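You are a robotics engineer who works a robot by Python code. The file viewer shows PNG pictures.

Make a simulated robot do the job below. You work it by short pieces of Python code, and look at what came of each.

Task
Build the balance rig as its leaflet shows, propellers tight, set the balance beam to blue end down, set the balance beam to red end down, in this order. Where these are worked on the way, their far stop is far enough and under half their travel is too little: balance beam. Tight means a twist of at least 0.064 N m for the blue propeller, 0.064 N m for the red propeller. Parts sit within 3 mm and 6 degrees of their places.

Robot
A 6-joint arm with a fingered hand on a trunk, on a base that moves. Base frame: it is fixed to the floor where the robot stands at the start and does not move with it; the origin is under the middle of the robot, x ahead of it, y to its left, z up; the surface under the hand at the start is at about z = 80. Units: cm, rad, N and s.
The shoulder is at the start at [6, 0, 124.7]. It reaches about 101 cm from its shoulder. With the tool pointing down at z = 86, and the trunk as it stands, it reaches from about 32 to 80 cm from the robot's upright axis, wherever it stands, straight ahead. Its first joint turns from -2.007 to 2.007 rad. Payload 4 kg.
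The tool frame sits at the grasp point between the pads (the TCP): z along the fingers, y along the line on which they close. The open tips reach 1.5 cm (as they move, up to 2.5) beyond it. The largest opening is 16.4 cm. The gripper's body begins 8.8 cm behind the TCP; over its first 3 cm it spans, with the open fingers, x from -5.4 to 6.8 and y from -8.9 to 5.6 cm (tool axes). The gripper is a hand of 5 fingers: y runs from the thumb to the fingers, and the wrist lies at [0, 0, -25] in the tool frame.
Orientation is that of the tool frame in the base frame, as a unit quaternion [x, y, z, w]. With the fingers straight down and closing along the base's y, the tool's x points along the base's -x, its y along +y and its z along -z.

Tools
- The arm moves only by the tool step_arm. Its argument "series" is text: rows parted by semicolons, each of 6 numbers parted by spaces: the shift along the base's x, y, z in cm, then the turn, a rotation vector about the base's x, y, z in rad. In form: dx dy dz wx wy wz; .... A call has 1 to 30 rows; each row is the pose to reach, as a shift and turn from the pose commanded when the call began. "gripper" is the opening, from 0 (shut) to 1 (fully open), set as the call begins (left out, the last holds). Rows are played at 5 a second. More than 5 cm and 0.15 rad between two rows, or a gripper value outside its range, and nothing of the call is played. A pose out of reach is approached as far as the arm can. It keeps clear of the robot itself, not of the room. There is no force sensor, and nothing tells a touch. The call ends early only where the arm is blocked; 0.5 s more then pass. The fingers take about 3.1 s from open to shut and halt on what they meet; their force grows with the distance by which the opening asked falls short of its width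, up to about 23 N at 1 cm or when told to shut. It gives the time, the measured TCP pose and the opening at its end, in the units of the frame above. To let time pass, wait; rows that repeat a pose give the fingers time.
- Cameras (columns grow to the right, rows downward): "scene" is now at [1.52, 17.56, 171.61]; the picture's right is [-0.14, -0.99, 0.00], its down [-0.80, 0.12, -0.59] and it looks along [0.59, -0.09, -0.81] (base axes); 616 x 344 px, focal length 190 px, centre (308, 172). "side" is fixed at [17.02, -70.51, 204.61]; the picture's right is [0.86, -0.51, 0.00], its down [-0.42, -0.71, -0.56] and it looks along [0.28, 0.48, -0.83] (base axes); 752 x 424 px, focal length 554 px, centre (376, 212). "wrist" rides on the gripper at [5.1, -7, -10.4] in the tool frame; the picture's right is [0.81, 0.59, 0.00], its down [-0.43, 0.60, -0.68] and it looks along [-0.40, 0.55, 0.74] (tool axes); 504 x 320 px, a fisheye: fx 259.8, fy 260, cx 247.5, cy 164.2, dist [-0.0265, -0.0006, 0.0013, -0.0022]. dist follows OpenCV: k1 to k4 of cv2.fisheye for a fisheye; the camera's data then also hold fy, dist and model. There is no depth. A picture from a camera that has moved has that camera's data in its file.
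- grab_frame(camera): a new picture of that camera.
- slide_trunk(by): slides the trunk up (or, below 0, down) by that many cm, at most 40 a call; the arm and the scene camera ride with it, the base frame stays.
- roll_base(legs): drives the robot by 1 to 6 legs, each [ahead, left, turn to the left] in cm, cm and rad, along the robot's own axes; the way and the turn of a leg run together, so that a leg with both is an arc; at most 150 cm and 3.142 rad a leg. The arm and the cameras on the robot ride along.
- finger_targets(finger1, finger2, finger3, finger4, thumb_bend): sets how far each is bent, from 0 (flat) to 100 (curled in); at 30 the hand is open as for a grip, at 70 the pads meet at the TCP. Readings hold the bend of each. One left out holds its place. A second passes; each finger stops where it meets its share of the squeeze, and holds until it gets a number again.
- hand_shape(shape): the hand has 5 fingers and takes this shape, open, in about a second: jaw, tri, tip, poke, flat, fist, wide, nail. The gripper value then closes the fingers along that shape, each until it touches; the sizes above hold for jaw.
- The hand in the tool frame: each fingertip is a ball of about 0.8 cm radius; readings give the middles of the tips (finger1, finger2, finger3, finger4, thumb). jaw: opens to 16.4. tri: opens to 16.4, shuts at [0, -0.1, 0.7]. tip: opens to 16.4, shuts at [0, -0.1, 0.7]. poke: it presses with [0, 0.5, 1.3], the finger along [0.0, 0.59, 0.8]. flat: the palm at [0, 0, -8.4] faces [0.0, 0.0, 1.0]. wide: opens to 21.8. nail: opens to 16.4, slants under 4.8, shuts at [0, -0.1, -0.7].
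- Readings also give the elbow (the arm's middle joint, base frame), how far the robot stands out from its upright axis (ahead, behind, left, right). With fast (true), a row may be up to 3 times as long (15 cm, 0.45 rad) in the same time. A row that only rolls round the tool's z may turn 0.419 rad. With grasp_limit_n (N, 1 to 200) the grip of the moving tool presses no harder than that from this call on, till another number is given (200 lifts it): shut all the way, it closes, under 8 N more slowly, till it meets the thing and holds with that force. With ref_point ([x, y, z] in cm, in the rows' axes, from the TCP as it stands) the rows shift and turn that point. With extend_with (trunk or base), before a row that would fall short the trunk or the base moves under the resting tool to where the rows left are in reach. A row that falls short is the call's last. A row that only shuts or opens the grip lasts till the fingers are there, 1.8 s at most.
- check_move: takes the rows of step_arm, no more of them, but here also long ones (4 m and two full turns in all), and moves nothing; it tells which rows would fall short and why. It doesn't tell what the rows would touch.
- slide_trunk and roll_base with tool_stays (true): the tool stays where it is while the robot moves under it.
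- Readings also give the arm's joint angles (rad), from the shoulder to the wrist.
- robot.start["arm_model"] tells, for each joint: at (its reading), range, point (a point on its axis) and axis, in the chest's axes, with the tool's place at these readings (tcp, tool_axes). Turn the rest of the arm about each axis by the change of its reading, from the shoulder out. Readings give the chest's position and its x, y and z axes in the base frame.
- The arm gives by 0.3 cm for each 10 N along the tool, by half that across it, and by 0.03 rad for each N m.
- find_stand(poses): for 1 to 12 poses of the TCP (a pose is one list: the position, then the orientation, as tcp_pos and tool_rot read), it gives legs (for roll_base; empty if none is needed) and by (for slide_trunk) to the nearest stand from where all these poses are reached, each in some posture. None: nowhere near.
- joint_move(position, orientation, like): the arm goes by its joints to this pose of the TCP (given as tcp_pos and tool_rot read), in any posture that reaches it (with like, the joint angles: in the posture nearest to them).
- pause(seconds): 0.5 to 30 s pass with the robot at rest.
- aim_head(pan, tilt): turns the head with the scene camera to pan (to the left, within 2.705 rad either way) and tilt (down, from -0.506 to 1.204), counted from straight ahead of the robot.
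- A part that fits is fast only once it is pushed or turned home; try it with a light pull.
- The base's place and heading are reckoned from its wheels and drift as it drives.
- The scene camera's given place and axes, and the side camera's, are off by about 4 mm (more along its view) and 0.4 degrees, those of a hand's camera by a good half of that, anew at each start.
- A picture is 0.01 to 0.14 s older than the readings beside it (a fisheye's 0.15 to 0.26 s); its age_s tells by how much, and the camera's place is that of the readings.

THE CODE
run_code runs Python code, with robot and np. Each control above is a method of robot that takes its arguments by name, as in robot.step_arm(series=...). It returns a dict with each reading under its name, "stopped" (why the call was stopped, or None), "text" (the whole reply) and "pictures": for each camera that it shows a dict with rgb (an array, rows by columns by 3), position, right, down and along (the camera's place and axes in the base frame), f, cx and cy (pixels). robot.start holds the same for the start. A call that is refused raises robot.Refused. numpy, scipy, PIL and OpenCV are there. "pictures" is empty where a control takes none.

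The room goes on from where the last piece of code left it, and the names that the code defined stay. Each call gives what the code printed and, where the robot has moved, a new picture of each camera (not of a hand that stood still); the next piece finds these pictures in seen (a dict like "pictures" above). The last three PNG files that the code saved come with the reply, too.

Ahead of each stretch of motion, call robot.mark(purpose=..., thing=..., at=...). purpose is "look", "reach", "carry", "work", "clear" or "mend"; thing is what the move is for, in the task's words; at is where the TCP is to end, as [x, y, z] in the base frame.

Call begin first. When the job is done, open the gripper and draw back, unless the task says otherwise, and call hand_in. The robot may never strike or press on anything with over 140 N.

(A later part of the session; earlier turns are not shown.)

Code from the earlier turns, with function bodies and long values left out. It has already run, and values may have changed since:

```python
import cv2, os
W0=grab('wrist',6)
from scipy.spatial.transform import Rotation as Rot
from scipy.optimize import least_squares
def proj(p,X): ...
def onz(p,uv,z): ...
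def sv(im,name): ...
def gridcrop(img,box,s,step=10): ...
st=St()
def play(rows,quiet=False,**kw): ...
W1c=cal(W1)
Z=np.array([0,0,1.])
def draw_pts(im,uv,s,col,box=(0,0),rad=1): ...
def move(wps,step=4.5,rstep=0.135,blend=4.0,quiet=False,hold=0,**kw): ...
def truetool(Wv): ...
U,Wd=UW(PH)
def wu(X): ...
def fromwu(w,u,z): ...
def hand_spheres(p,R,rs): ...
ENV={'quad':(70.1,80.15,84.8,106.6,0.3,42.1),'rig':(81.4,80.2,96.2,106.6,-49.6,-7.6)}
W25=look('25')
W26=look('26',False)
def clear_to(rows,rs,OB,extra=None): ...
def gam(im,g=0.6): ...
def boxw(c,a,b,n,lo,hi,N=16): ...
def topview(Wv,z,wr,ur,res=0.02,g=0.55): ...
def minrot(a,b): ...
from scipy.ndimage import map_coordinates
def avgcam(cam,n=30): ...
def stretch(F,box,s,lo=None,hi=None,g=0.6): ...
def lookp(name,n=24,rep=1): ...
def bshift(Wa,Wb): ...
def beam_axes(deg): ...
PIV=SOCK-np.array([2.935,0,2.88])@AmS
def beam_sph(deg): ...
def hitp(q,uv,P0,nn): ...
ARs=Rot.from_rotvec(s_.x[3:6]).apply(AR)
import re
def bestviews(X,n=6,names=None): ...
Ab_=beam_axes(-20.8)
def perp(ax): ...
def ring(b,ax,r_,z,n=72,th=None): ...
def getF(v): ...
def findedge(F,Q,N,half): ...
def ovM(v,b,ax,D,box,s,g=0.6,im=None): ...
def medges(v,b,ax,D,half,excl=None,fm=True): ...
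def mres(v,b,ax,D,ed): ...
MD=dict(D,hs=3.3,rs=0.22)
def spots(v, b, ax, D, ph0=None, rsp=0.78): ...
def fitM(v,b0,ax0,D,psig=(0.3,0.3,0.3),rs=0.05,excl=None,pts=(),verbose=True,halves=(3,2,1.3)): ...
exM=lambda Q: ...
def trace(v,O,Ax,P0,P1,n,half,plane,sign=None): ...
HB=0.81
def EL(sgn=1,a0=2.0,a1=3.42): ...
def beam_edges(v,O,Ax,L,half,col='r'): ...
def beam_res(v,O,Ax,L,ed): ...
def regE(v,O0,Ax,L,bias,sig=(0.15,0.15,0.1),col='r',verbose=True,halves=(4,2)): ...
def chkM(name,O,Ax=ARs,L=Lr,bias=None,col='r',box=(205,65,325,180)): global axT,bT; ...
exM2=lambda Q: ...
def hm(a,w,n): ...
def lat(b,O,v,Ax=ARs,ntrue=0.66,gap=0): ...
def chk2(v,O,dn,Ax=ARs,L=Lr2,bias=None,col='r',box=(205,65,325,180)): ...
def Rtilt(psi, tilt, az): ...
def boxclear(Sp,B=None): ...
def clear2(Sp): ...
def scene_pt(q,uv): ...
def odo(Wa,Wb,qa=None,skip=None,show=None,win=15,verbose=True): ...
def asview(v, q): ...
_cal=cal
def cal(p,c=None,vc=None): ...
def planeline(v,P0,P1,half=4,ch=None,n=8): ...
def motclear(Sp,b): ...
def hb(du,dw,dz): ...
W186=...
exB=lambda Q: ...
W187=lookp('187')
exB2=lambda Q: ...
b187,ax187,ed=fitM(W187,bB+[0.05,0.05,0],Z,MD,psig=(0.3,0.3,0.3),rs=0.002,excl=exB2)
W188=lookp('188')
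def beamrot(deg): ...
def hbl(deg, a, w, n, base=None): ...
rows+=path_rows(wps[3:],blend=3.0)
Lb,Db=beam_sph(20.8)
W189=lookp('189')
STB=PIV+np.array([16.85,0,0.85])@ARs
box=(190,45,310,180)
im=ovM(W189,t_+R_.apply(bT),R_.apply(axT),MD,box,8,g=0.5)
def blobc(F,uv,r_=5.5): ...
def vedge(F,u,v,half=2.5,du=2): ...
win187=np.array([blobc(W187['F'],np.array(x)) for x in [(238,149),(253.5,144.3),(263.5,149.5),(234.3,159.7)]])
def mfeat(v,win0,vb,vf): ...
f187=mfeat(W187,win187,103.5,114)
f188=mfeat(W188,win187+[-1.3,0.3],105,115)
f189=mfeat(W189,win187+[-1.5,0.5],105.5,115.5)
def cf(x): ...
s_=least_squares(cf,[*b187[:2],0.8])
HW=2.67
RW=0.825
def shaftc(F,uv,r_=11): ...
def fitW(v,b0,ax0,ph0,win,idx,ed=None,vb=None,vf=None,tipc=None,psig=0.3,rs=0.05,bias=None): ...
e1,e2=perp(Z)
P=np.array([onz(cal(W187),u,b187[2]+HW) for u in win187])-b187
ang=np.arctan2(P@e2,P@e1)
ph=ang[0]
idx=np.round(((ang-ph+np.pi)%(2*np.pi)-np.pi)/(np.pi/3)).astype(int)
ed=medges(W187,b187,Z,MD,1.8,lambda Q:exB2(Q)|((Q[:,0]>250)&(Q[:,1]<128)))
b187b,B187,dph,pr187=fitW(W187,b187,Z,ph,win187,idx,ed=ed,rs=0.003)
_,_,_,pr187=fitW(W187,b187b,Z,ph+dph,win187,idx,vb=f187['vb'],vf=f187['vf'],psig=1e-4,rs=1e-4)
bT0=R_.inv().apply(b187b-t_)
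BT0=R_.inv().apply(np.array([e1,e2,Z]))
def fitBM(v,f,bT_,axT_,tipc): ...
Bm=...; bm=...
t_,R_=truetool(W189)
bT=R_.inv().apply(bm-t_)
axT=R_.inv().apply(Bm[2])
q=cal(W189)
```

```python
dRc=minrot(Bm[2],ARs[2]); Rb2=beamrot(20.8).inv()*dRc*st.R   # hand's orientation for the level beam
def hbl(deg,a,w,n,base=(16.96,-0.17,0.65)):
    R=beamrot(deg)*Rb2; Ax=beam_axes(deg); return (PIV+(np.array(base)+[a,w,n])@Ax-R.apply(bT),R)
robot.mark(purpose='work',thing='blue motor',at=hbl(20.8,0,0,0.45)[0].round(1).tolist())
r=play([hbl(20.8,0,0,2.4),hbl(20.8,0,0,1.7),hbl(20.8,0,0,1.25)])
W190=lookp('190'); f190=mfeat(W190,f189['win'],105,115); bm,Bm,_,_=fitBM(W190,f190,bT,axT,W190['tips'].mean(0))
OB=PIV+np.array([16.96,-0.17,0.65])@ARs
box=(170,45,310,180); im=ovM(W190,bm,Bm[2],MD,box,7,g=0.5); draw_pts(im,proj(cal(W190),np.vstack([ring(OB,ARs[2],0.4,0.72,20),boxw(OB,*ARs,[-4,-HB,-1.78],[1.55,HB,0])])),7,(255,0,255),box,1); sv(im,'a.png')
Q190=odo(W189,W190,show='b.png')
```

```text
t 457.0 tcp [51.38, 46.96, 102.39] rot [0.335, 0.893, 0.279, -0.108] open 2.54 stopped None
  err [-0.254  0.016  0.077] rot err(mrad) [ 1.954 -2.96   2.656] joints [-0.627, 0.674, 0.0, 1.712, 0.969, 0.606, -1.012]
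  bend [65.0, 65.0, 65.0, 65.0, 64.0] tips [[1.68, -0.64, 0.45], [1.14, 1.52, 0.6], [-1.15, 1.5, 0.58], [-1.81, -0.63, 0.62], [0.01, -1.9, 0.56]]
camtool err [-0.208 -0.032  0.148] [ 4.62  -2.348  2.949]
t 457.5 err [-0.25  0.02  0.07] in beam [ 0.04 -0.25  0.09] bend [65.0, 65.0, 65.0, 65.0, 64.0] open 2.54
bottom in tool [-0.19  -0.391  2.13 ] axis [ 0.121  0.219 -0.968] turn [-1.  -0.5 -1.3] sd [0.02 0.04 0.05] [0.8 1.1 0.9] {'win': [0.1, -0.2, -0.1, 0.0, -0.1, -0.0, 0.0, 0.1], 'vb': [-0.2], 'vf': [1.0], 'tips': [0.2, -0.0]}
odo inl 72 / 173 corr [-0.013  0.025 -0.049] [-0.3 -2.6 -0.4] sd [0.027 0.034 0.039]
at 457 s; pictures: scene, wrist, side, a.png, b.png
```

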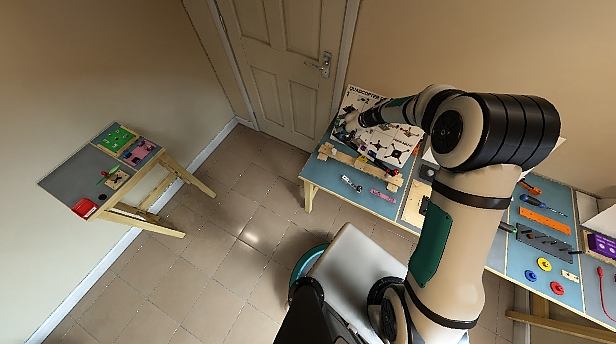

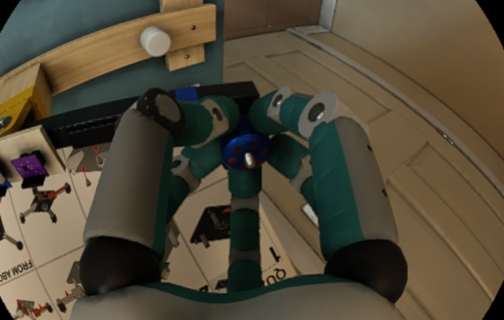

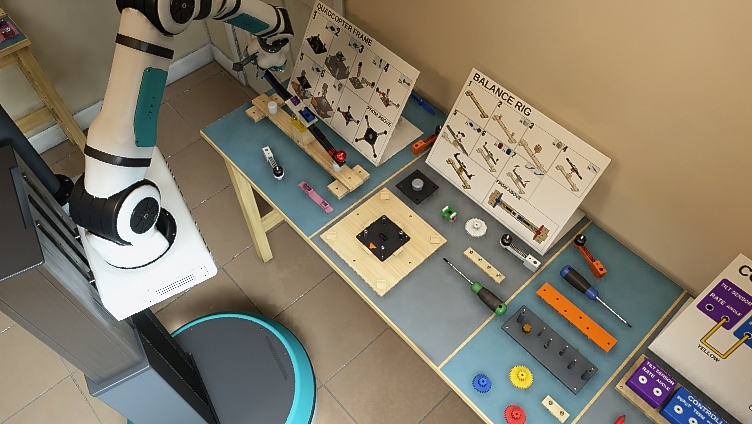

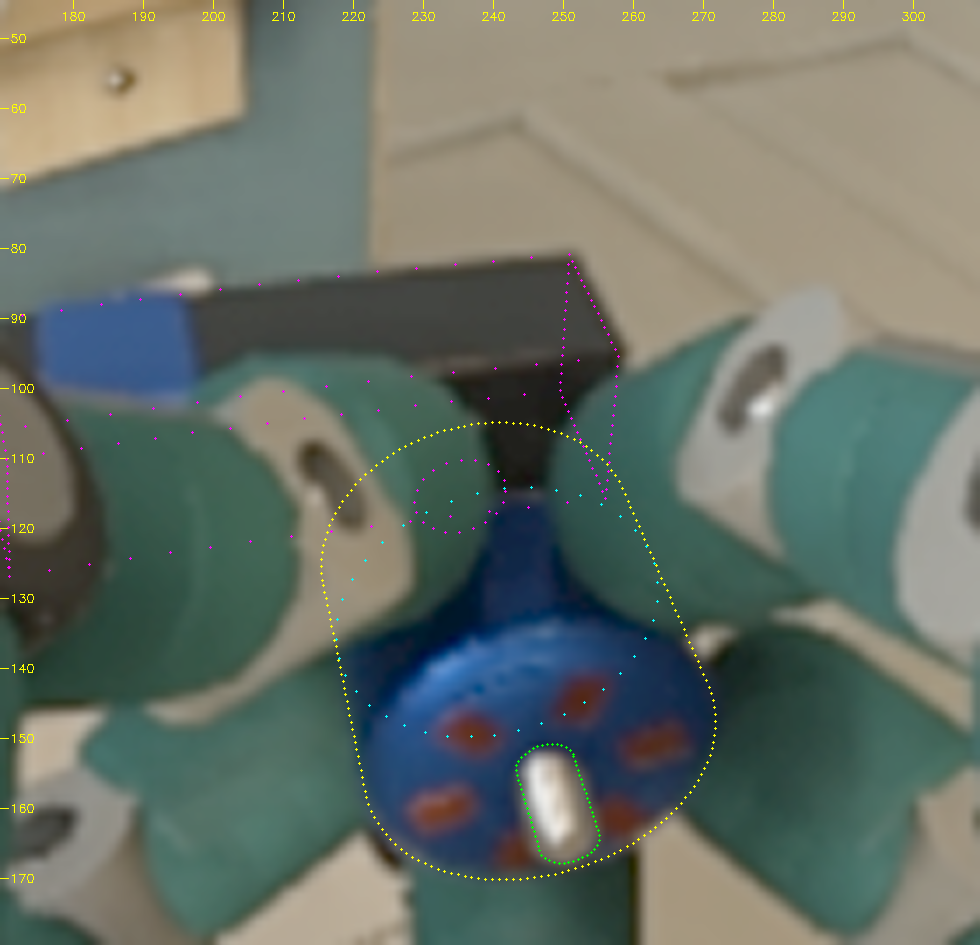

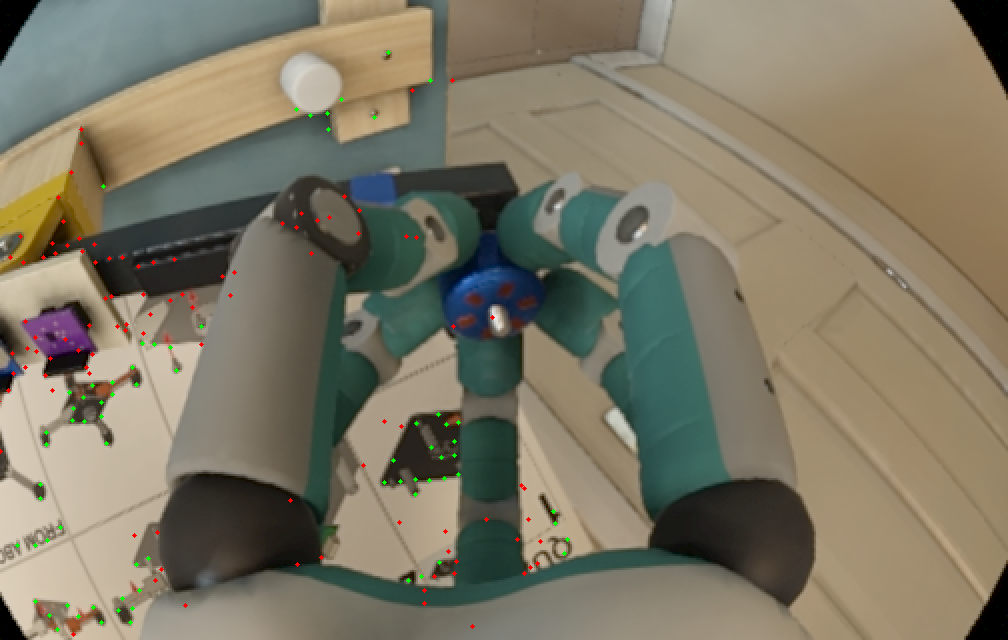

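```python
Lb_={'FB1':(np.array([-1.6,-HB,-1.78]),np.array([1.2,-HB,-1.78])),'FB2':(np.array([-11,-HB,-1.78]),np.array([-6,-HB,-1.78])),'endF':(np.array([1.55,-HB,-1.5]),np.array([1.55,-HB,-0.3])),
     'b0F':(np.array([-2.0,-HB,-1.5]),np.array([-2.0,-HB,-0.4])),'b1F':(np.array([-3.42,-HB,-1.5]),np.array([-3.42,-HB,-0.4]))}
edb=beam_edges(W189,OB,ARs,Lb_,3,'b'); bias189=beam_res(W189,OB,ARs,Lb_,edb); print({k:round(x,2) for k,x in bias189.items()})
O190=regE(W190,OB,ARs,Lb_,bias189,sig=(0.3,0.3,0.05),col='b'); t_,R_=truetool(W190); print('motor rel',((t_+R_.apply(bT)-O190)@ARs.T).round(3))
d=(O190-OB)@ARs.T; base=np.array([16.96,-0.17,0.65])+d*[1,1,0]; print(base)
r=play([hbl(20.8,0,0,0.95,base),hbl(20.8,0,0,0.65,base),hbl(20.8,0,0,0.4,base)])
W191=lookp('191'); Q191=odo(W190,W191,_cal(W190)); V191=asview(W191,Q191)
O191=regE(V191,O190,ARs,Lb_,bias189,sig=(0.3,0.01,0.5),col='b',halves=(7,3,2))
im=gridcrop(gam(W191['rgb'],0.5),box,7,10); draw_pts(im,proj(Q191,boxw(O190,*ARs,[-4,-HB,-1.78],[1.55,HB,0])),7,(255,0,255),box,1); sv(im,'a.png')
```

```text
{'FB1': 0.2, 'FB2': 0.83, 'endF': -0.89, 'b0F': 1.91, 'b1F': 0.99}
regE [ 0.014 -0.035  0.013] {'FB1': 0.05, 'FB2': -0.01, 'endF': -0.11, 'b0F': 0.1, 'b1F': -0.01}
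motor rel [-0.02   0.061  1.369]
[16.974 -0.205  0.65 ]
t 458.3 tcp [51.18, 47.29, 101.55] rot [0.335, 0.893, 0.279, -0.109] open 2.52 stopped None
  err [-0.354  0.045  0.027] rot err(mrad) [ 2.627 -1.173  3.212] joints [-0.632, 0.691, 0.0, 1.707, 0.986, 0.595, -1.026]
  bend [65.0, 65.0, 65.0, 65.0, 64.0] tips [[1.81, -0.61, 0.49], [1.14, 1.52, 0.6], [-1.15, 1.5, 0.58], [-1.81, -0.63, 0.62], [0.01, -1.9, 0.56]]
camtool err [-0.338 -0.03   0.08 ] [ 4.674 -1.375  2.054]
t 458.8 err [-0.35  0.03  0.06] in beam [ 0.07 -0.34  0.09] bend [65.0, 65.0, 65.0, 65.0, 64.0] open 2.52
odo inl 69 / 156 corr [-0.079 -0.026 -0.084] [ 0.9 -3.1  1. ] sd [0.028 0.032 0.035]
regE [ 0.087  0.003 -0.526] {'FB1': -0.72, 'FB2': 1.39, 'endF': 0.78, 'b0F': 0.0, 'b1F': -0.45}
at 459 s; pictures: scene, wrist, side, a.png
```

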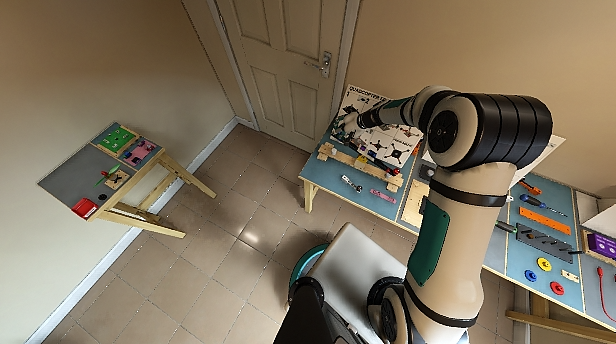

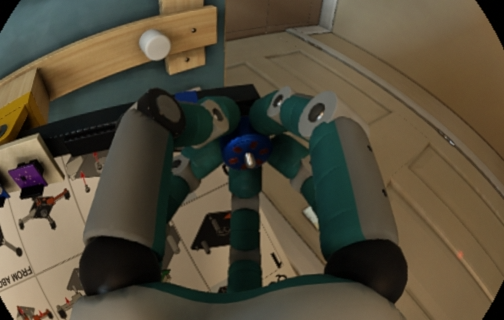

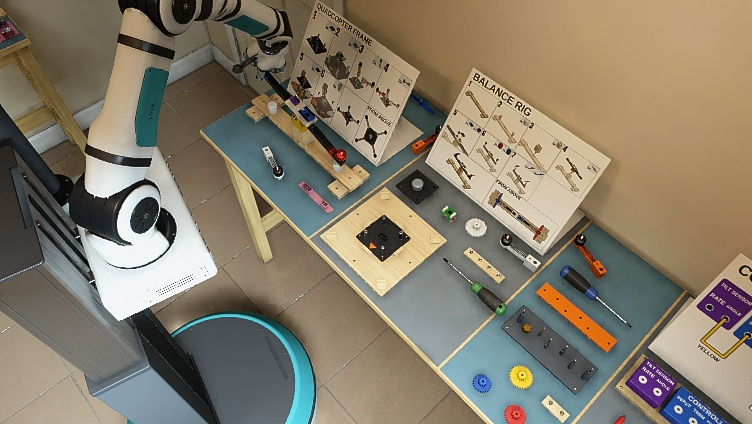

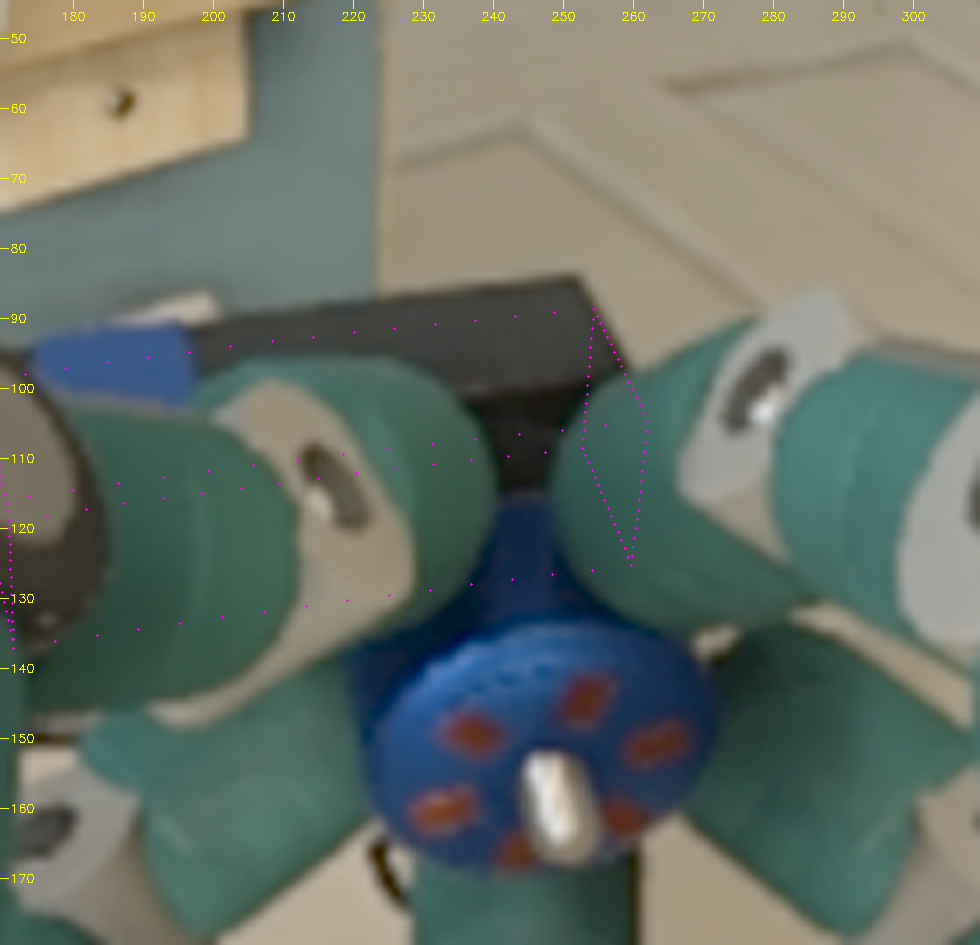

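```python
b_top=np.array([16.97,-0.2,0.65]); b_bot=np.array([16.9,-0.14,0.8])
def bas(d): t=(20.8-d)/41.6; return b_top*(1-t)+b_bot*t
degs=[17.5,15,11.5,7.5,3.5,-0.5,-4.5,-8.5,-12,-15,-17.3,-18.8]
rows=[hbl(d,0,0,0.9,bas(d)) for d in degs]
print([min(clear2(hand_spheres(p,R,[1.9]*5)).items(),key=lambda x:x[1]) for p,R in rows[-2:]])
robot.mark(purpose='work',thing='blue motor',at=rows[-1][0].round(1).tolist())
r=play(rows)
W192=lookp('192'); A192=beam_axes(-18.8); O192n=PIV+bas(-18.8)@A192
im=gridcrop(gam(W192['rgb'],0.5),box,7,10); draw_pts(im,proj(cal(W192),boxw(O192n,*A192,[-4,-HB,-1.78],[1.55,HB,0])),7,(255,0,255),box,1); sv(im,'a.png')
```

```text
[('rigbase', 6.84), ('rigbase', 6.37)]
t 461.6 tcp [50.73, 49.89, 90.7] rot [0.329, 0.942, -0.011, 0.071] open 2.51 stopped None
  err [-0.336  0.163 -0.057] rot err(mrad) [-0.505  3.916  9.128] joints [-0.895, 1.042, 0.0, 1.237, -0.188, 0.84, 0.117]
  bend [65.0, 65.0, 65.0, 65.0, 64.0] tips [[1.81, -0.61, 0.49], [1.14, 1.52, 0.6], [-1.15, 1.5, 0.58], [-1.81, -0.63, 0.62], [0.01, -1.9, 0.56]]
camtool err [-0.418 -0.14   0.129] [0.822 4.52  6.989]
t 462.1 err [-0.35  0.15 -0.05] in beam [ 0.22 -0.31  0.03] bend [65.0, 65.0, 65.0, 65.0, 64.0] open 2.51
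at 462 s; pictures: scene, wrist, side, a.png
```

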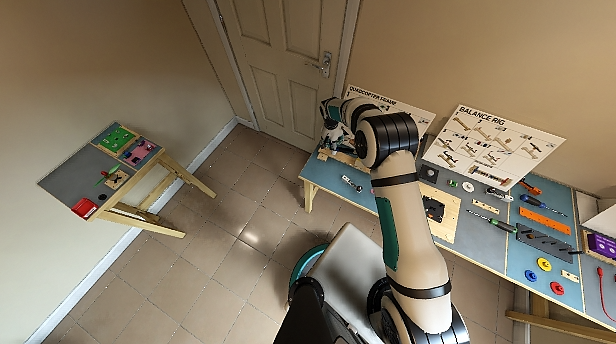

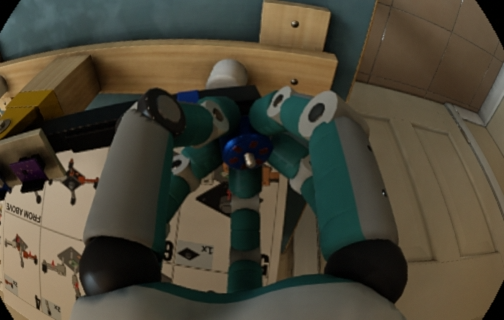

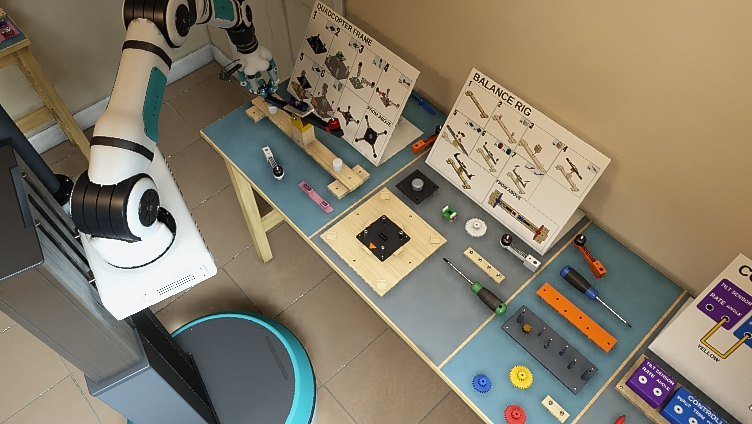

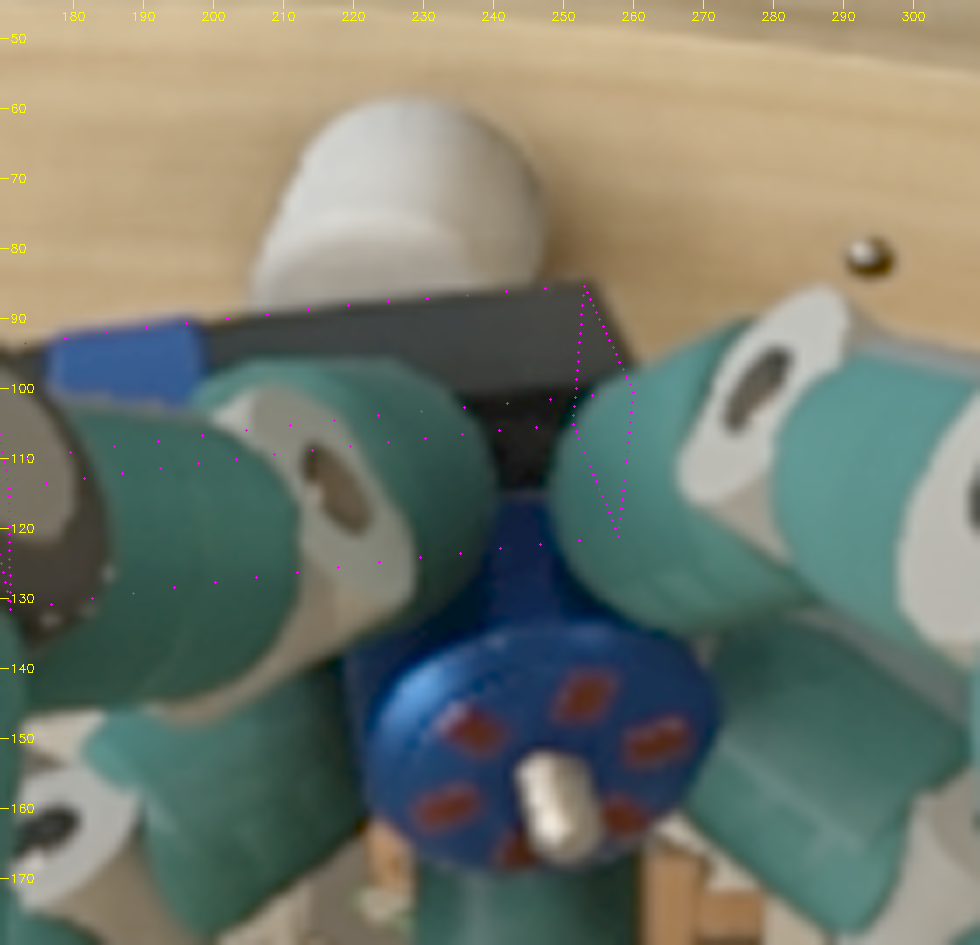

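```python
O192=regE(W192,O192n,A192,Lb_,bias189,sig=(0.3,0.3,0.02),col='b'); d=(O192-O192n)@A192.T
f192=mfeat(W192,f189['win'],105,115); bm,Bm,_,_=fitBM(W192,dict(f192,vb=None),bT,axT,W192['tips'].mean(0)); print('motor rel',((bm-O192)@A192.T).round(3),(Bm[2]@A192.T).round(3))
base=bas(-18.8)+d*[1,1,0]; print(base)
rows=[hbl(-19.8,0,0,0.9,base),hbl(-20.6,0,0,0.85,base),hbl(-20.8,0,0,0.6,base),hbl(-20.8,0,0,0.35,base)]
r=play(rows)
W193=lookp('193'); print((W193['err']@Ab_.T).round(2),W193['tips'].round(2).tolist()); O193n=PIV+base@Ab_
im=gridcrop(gam(W193['rgb'],0.5),box,7,10); draw_pts(im,proj(cal(W193),boxw(O193n,*Ab_,[-4,-HB,-1.78],[1.55,HB,0])),7,(255,0,255),box,1); sv(im,'a.png')
Q193=odo(W192,W193); O193=regE(W193,O193n,Ab_,Lb_,bias189,sig=(0.3,0.02,0.5),col='b',halves=(6,3,2))
```

```text
regE [ 0.075 -0.034  0.   ] {'FB1': -0.38, 'FB2': 0.45, 'endF': -0.04, 'b0F': 0.13, 'b1F': -0.09}
bottom in tool [-0.111 -0.436  2.148] axis [ 0.102  0.238 -0.966] turn [ 0.5 -0.7 -0.3] sd [0.02 0.04 0.05] [1.1 1.1 0.9] {'win': [0.1, 0.0, -0.0, 0.1, -0.0, -0.2, -0.0, -0.1], 'vf': [0.3], 'tips': [0.3, -0.1]}
motor rel [-0.01  -0.007  0.888] [-0.005  0.014  1.   ]
[16.978 -0.177  0.793]
t 463.3 tcp [50.59, 49.55, 89.81] rot [0.329, 0.94, -0.028, 0.08] open 2.51 stopped None
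  err [-0.484  0.023  0.192] rot err(mrad) [-4.413  5.439  5.41 ] joints [-0.904, 1.079, 0.0, 1.201, -0.222, 0.873, 0.145]
  bend [65.0, 65.0, 65.0, 66.0, 64.0] tips [[1.81, -0.61, 0.49], [1.1, 1.57, 0.55], [-1.15, 1.5, 0.58], [-1.84, -0.4, 0.55], [0.01, -1.9, 0.56]]
camtool err [-0.36  -0.121  0.251] [-4.64   7.163  6.279]
t 463.8 err [-0.48  0.02  0.19] in beam [ 0.05 -0.47  0.22] bend [65.0, 65.0, 65.0, 66.0, 64.0] open 2.51
[ 0.05 -0.47  0.22] [[1.81, -0.61, 0.49], [1.1, 1.57, 0.55], [-1.15, 1.5, 0.58], [-1.84, -0.4, 0.55], [0.01, -1.9, 0.56]]
odo inl 64 / 162 corr [-0.091 -0.08   0.099] [-0.1 -3.4 -1.1] sd [0.016 0.019 0.028]
regE [0.238 0.019 0.283] {'FB1': 0.44, 'FB2': -0.51, 'endF': 1.22, 'b0F': 0.03, 'b1F': -1.68}
at 464 s; pictures: scene, wrist, side, a.png
```

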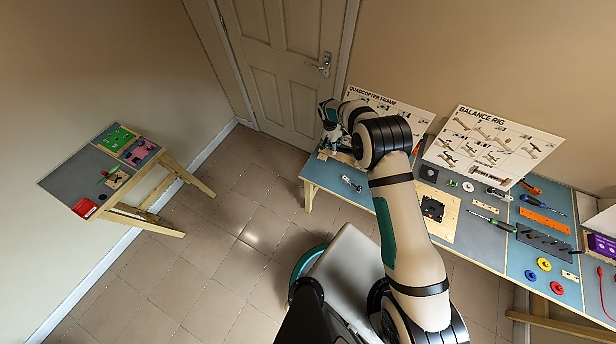

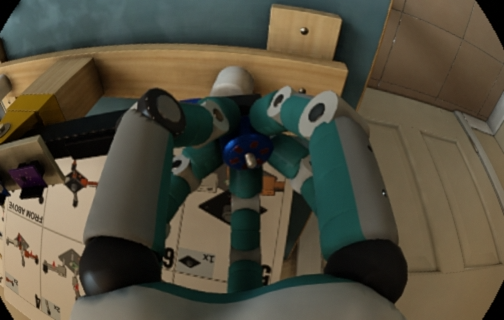

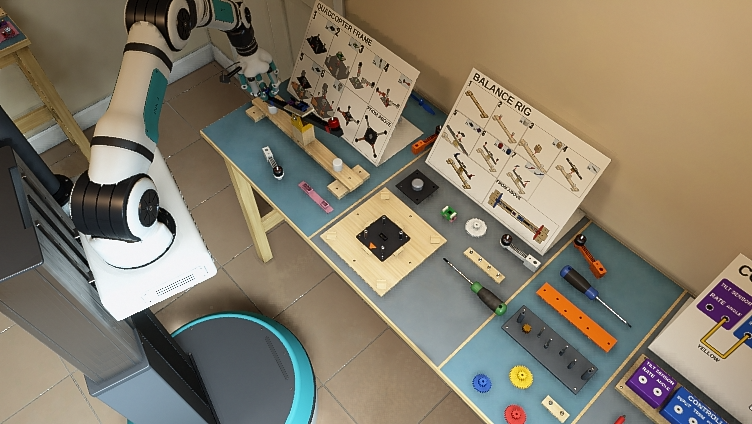

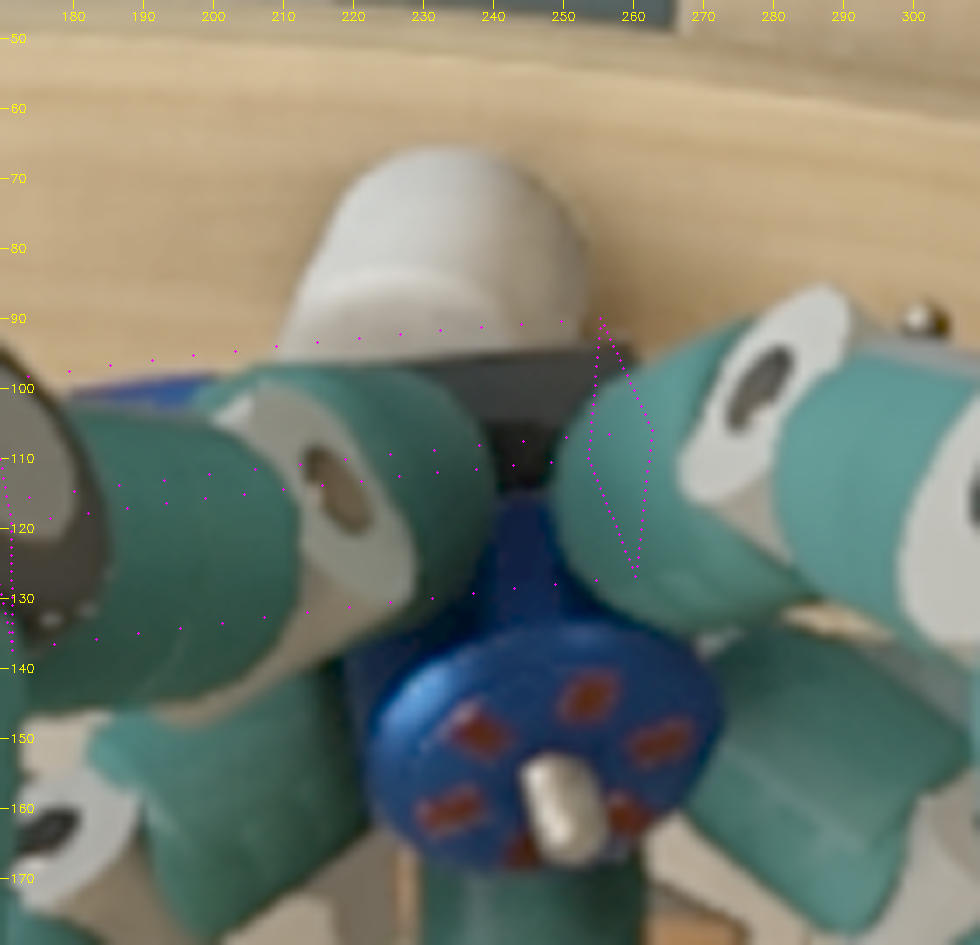

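```python
base=base+[0.1,0,0]
r=play([hbl(-20.8,0,0,0.05,base),hbl(-20.8,0,0,-0.25,base)])
W194=lookp('194'); print((W194['err']@Ab_.T).round(2),W194['tips'].round(2).tolist())
TP={'endcorner':(259,93.5),'stop':(233,66),'screw':(301.5,90),'win':(253.5,144.3),'purple':(33,180)}; bshift(W193,W194)
sv(np.hstack([gridcrop(gam(v['rgb'],0.5),(200,60,290,175),7,10) for v in (W193,W194)]),'a.png')
```

```text
t 464.4 tcp [50.65, 49.5, 89.81] rot [0.329, 0.94, -0.028, 0.082] open 2.52 stopped None
  err [-0.449  0.09   0.788] rot err(mrad) [-5.741  1.679  5.51 ] joints [-0.904, 1.082, 0.0, 1.199, -0.223, 0.871, 0.147]
  bend [65.0, 65.0, 65.0, 66.0, 64.0] tips [[1.81, -0.61, 0.49], [1.1, 1.57, 0.55], [-1.06, 1.5, 0.52], [-1.84, -0.4, 0.55], [0.01, -1.9, 0.56]]
camtool err [-0.416  0.109  0.723] [-2.018  1.747  7.245]
t 464.9 err [-0.45  0.09  0.8 ] in beam [-0.11 -0.42  0.81] bend [65.0, 65.0, 65.0, 66.0, 64.0] open 2.52
[-0.11 -0.42  0.81] [[1.81, -0.61, 0.49], [1.1, 1.57, 0.55], [-1.06, 1.5, 0.52], [-1.84, -0.4, 0.55], [0.01, -1.9, 0.56]]
{'endcorner': ([0.0, 0.0], 0.99), 'stop': ([-0.5, 0.25], 0.99), 'screw': ([0.0, 0.12], 0.99), 'win': ([-0.25, 1.5], 0.77), 'purple': ([-0.12, 1.0], 0.99)}
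at 465 s; pictures: scene, wrist, side, a.png
```

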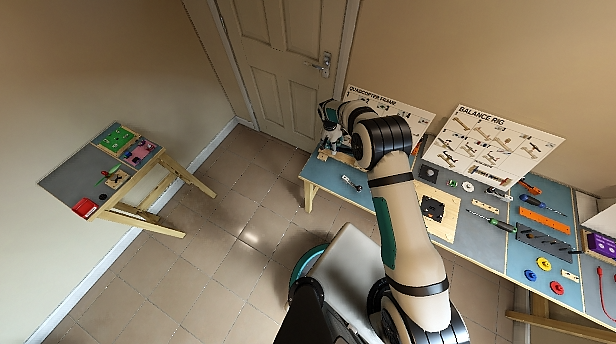

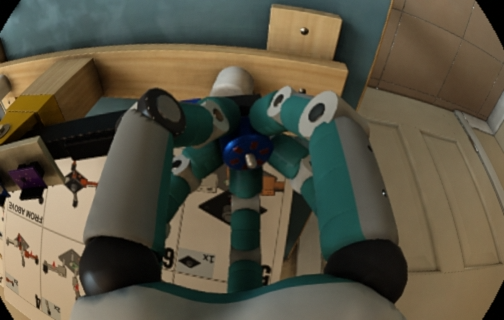

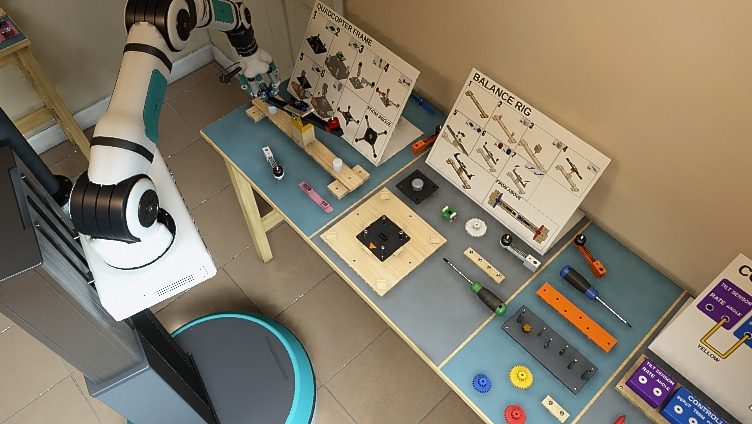

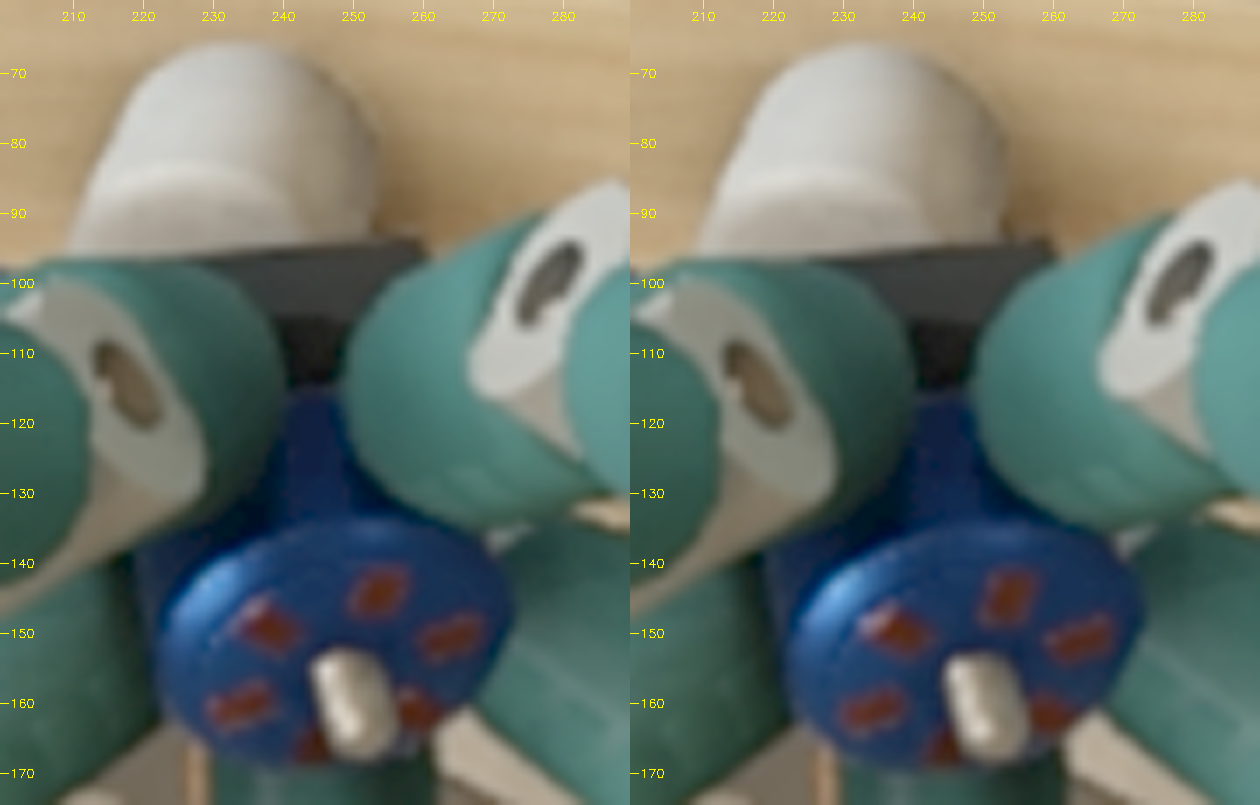

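```python
robot.mark(purpose='clear',thing='blue motor',at=hbl(-20.8,0,0,6,base)[0].round(1).tolist())
r=play([hbl(-20.8,0,0,0.15,base),hbl(-20.8,0,0,0.5,base)])
r=play([(st.p,st.R)],gripper=0.26)
r=move([hbl(-20.8,0,-0.2,6.0,base)],step=3)
W195=lookp('195'); print(W195['tips'].round(2).tolist())
sv(gridcrop(gam(W195['rgb'],0.5),(170,30,300,140),9,10),'a.png')
Ps=avgcam('side',20); sv(gridcrop(gam(Ps['rgb'],0.8),(220,50,460,210),5,10),'b.png')
```

```text
t 465.6 tcp [50.62, 49.45, 89.9] rot [0.33, 0.94, -0.03, 0.08] open 2.52 stopped None
  err [-0.423 -0.22   0.177] rot err(mrad) [-8.006  6.714  3.201] joints [-0.906, 1.08, 0.0, 1.197, -0.223, 0.878, 0.147]
  bend [65.0, 65.0, 65.0, 65.0, 64.0] tips [[1.81, -0.61, 0.49], [1.1, 1.57, 0.55], [-1.07, 1.53, 0.54], [-1.84, -0.4, 0.55], [0.01, -1.9, 0.56]]
t 467.1 tcp [50.69, 49.67, 89.64] rot [0.329, 0.941, -0.025, 0.08] open 4.31 stopped None
  err [-0.353 -0.    -0.083] rot err(mrad) [1.275 3.607 6.559] joints [-0.904, 1.077, 0.0, 1.203, -0.22, 0.867, 0.145]
  bend [60.0, 60.0, 60.0, 59.0, 59.0] tips [[2.85, -0.87, 0.55], [1.76, 2.35, 0.71], [-1.69, 2.41, 0.56], [-2.84, -0.89, 0.69], [-0.01, -2.94, 0.69]]
t 467.8 tcp [49.94, 51.67, 95.03] rot [0.329, 0.941, -0.025, 0.08] open 4.29 stopped None
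  err [-0.498  0.132  0.165] rot err(mrad) [1.275 3.607 6.559] joints [-0.93, 1.014, 0.0, 1.173, -0.204, 0.962, 0.145]
  bend [60.0, 60.0, 60.0, 59.0, 60.0] tips [[2.85, -0.87, 0.55], [1.76, 2.35, 0.71], [-1.69, 2.41, 0.56], [-2.84, -0.89, 0.69], [-0.01, -2.94, 0.69]]
camtool err [-0.422 -0.074  0.084] [0.378 5.82  6.484]
t 468.3 err [-0.4   0.1   0.06] in beam [ 0.15 -0.37  0.12] bend [60.0, 60.0, 60.0, 59.0, 60.0] open 4.29
[[2.85, -0.87, 0.55], [1.76, 2.35, 0.71], [-1.69, 2.41, 0.56], [-2.84, -0.89, 0.69], [-0.01, -2.94, 0.69]]
at 468 s; pictures: scene, wrist, side, a.png, b.png
```

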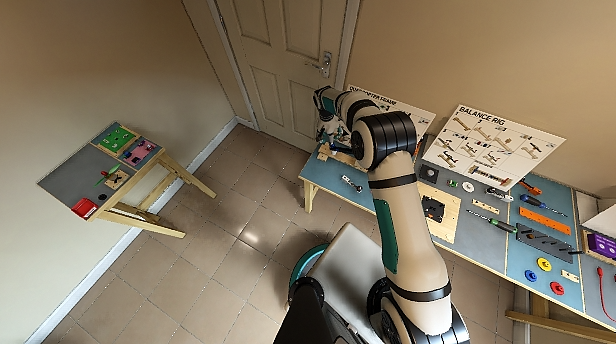

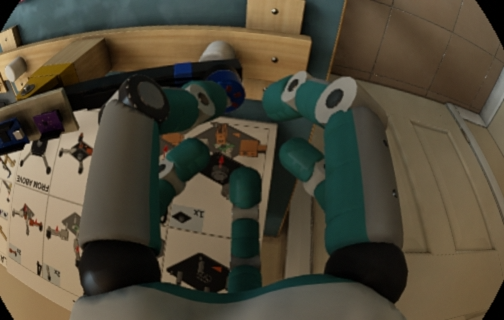

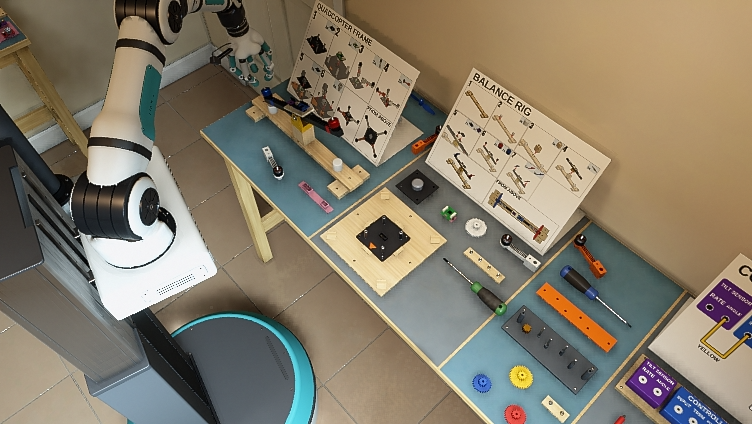

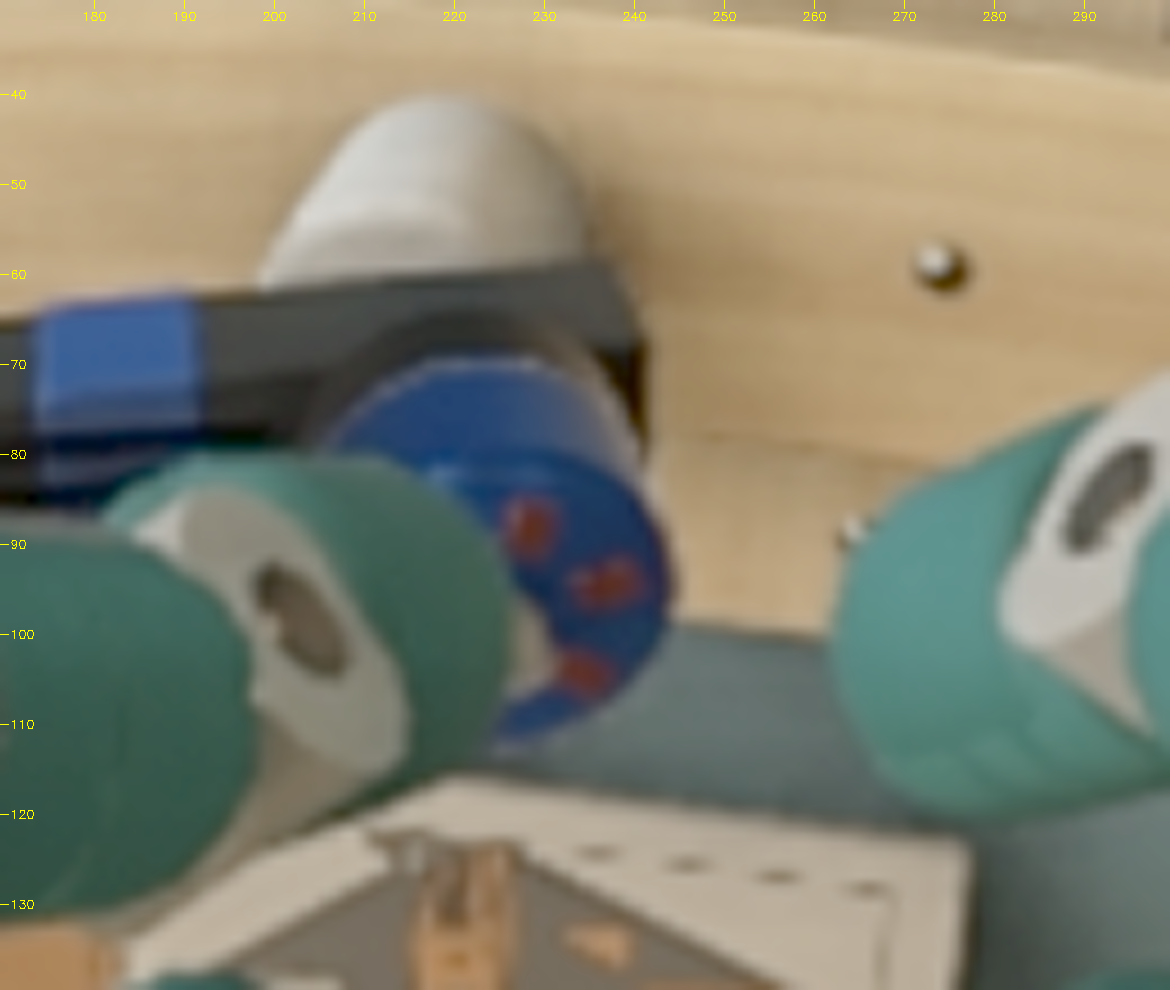

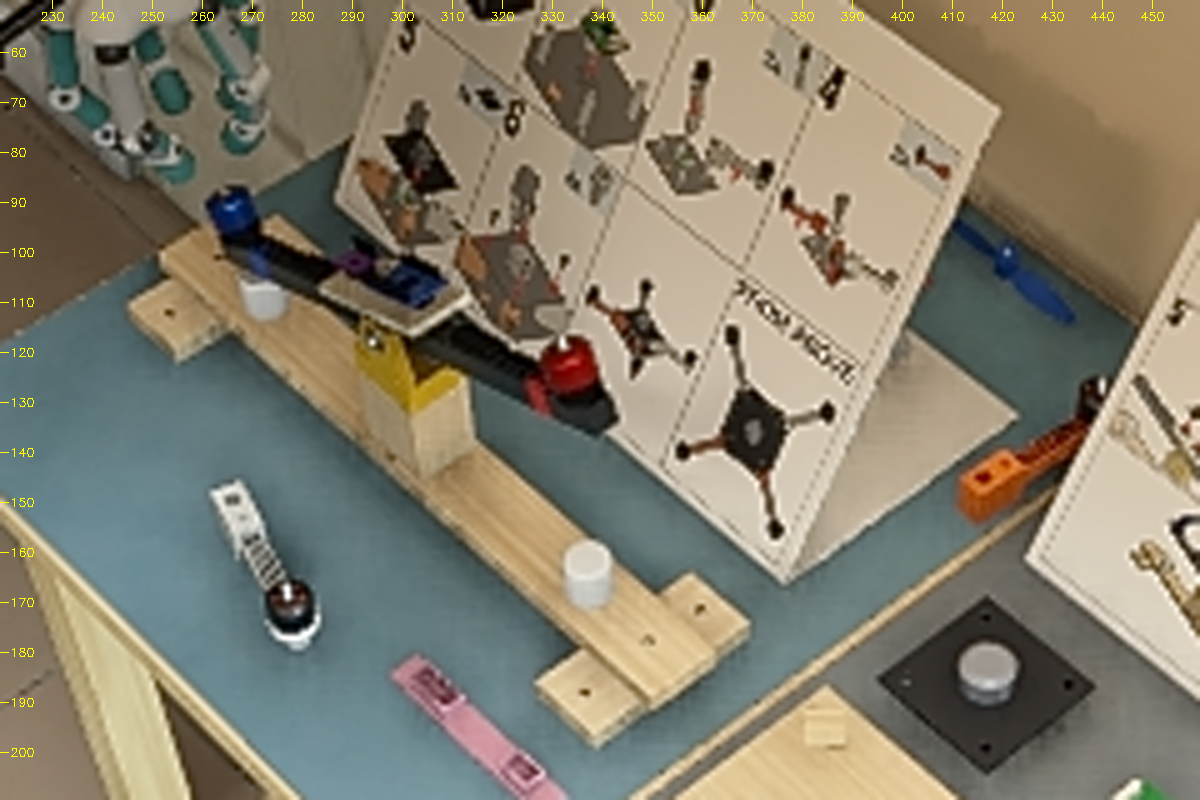

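```python
allW={k:v for k,v in globals().items() if re.fullmatch(r'W\d+[a-z]?',k) and isinstance(v,dict) and 'rgb' in v and v.get('cam')=='wrist'}
PB=fromwu(97.3,9.9,80.6); PR=fromwu(92.9,18.0,80.6)
def vis(q,X):
    d=X-q['position']; w_0,z_0,w_1,z_1,u_0,u_1=ENV['quad']; nn=(z_1-z_0)*Wd-(w_1-w_0)*Z; t=(fromwu(w_0,0,z_0)-q['position'])@nn/(d@nn); w_,u_,z_=wu(q['position']+t*d)
    return not(0<t<1 and u_0<u_<u_1 and z_<z_1)
for X in (PB,PR):
    print([(k,float(d),uv) for d,k,uv in bestviews(X,200) if vis(cal(allW[k]),X)][:14])
Ps=avgcam('side',60); sv(np.hstack([gridcrop(gam(Ps['rgb'],0.7),(395,85,445,125),14,10),cv2.resize(topview(Ps,80.4,(89,103),(1,19),res=0.025,g=0.7),(720,560))]),'a.png')
print(robot.start['arm_model']); print(st.last['text'])
```

```text
[('W187', 36.3, [329.0, 221.0]), ('W188', 36.3, [329.0, 221.0]), ('W186', 39.7, [324.0, 187.0]), ('W25', 48.0, [248.0, 17.0]), ('W26', 48.0, [248.0, 18.0]), ('W24', 57.4, [466.0, 96.0]), ('W1', 81.2, [223.0, 280.0]), ('W1c', 81.5, [221.0, 278.0]), ('W0', 82.4, [217.0, 232.0])]
[('W25', 50.6, [275.0, 55.0]), ('W26', 50.7, [275.0, 56.0]), ('W1', 84.7, [250.0, 284.0]), ('W1c', 84.9, [249.0, 283.0])]
{'at': [0.29828, 0.18954, 0.0, 1.9813, -0.00017, 0.97075, -1.86907], 'range': [[-1.95477, 1.95477], [-0.31416, 2.70526], [0.0, 0.0], [0.03491, 2.56563], [-2.86234, 2.86234], [-1.41372, 1.41372], [-3.00197, 3.00197]], 'point': [[5.88, -0.05, -9.96], [5.87, -0.05, 0.04], [7.76, -0.64, 10.43], [15.84, -3.14, 33.96], [28.15, -6.93, 29.88], [49.86, -13.59, 14.38], [49.86, -13.59, 7.38]], 'axis': [[0.0011, 0.0004, -1.0], [0.2939, 0.9558, 0.0007], [0.0, 0.0, 0.0], [0.2939, 0.9558, 0.0007], [0.7895, -0.2423, -0.5639], [0.2938, 0.9559, 0.0006], [0.0011, 0.0003, -1.0]], 'slides': [False, False, False, False, False, False, False],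 'tcp': [49.88, -13.58, -10.62], 'tool_axes': [[-1.0, 0.0, -0.0011], [0.0, 1.0, 0.0003], [0.0011, 0.0003, -1.0]]}
time: 468.3
tcp_pos: [50.04, 51.64, 94.92]
tool_rot: [0.329, 0.941, -0.025, 0.08]
opening: 4.29
shape: jaw
bend: [60.0, 60.0, 60.0, 59.0, 60.0]
fingertips: [[2.85, -0.87, 0.55], [1.76, 2.35, 0.71], [-1.69, 2.41, 0.56], [-2.84, -0.89, 0.69], [-0.01, -2.94, 0.69]]
joint angles: [-0.93, 1.016, 0.0, 1.173, -0.204, 0.962, 0.145]
elbow: [25.33, 25.72, 139.97]
trunk travel left (down, up): [-77.5, 21.5]
robot x, y, heading: [0.11, -0.02, -0.003]
stands out: [56.3, 31.1, 60.3, 30.8]
chest position: [0.13, 0.51, 124.68]
chest axes: [[1.0, -0.0055, -0.0012], [0.0055, 1.0, -0.003], [0.0013, 0.003, 1.0]]
head pan, tilt: [0.702, 1.1]
at 468 s; pictures: a.png
```

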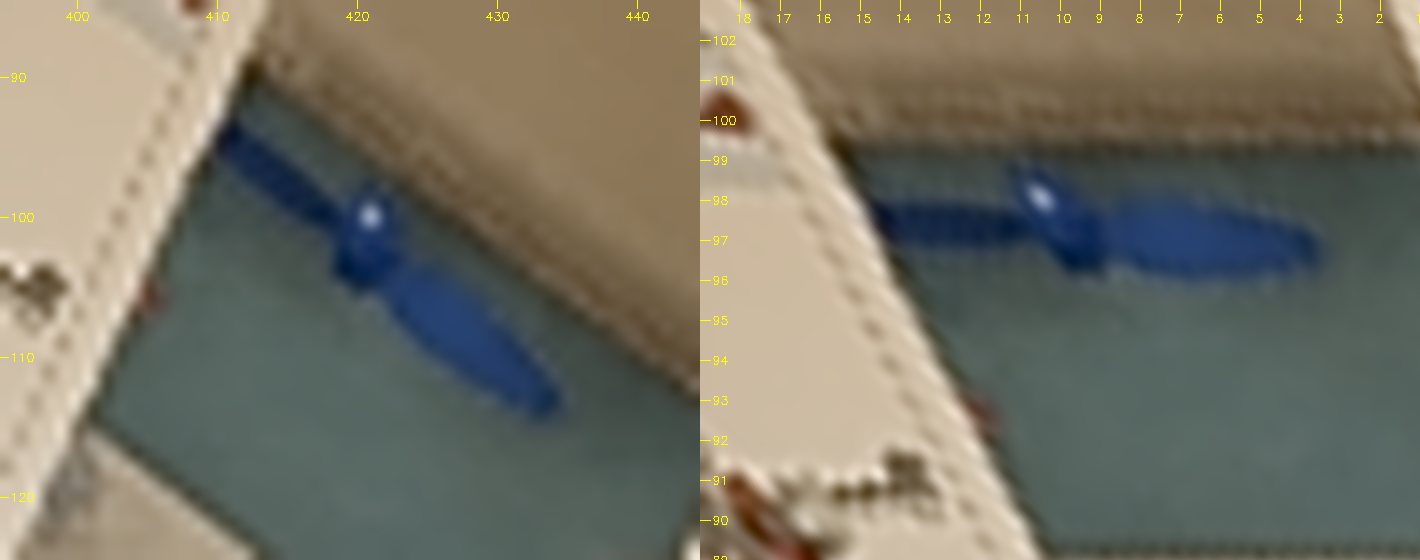

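```python
def crop(v,box,s,g=0.55): return gridcrop(gam(v['rgb'],g),box,s,10)
sv(np.hstack([crop(W25,(205,0,315,110),6),crop(W26,(205,0,315,110),6)]),'a.png')
sv(np.hstack([crop(W187,(260,180,350,270),7,0.45),crop(W186,(260,150,350,240),7,0.45)]),'b.png')
sv(np.hstack([crop(W1c,(195,255,275,315),8),crop(W0,(185,205,265,265),8)]),'c.png')
print(wu(cal(W25)['position']),wu(cal(W1c)['position']))
```

```text
[ 82.483  -9.131 122.054] [ 47.292 -46.978 110.658]
at 468 s; pictures: a.png, b.png, c.png
```

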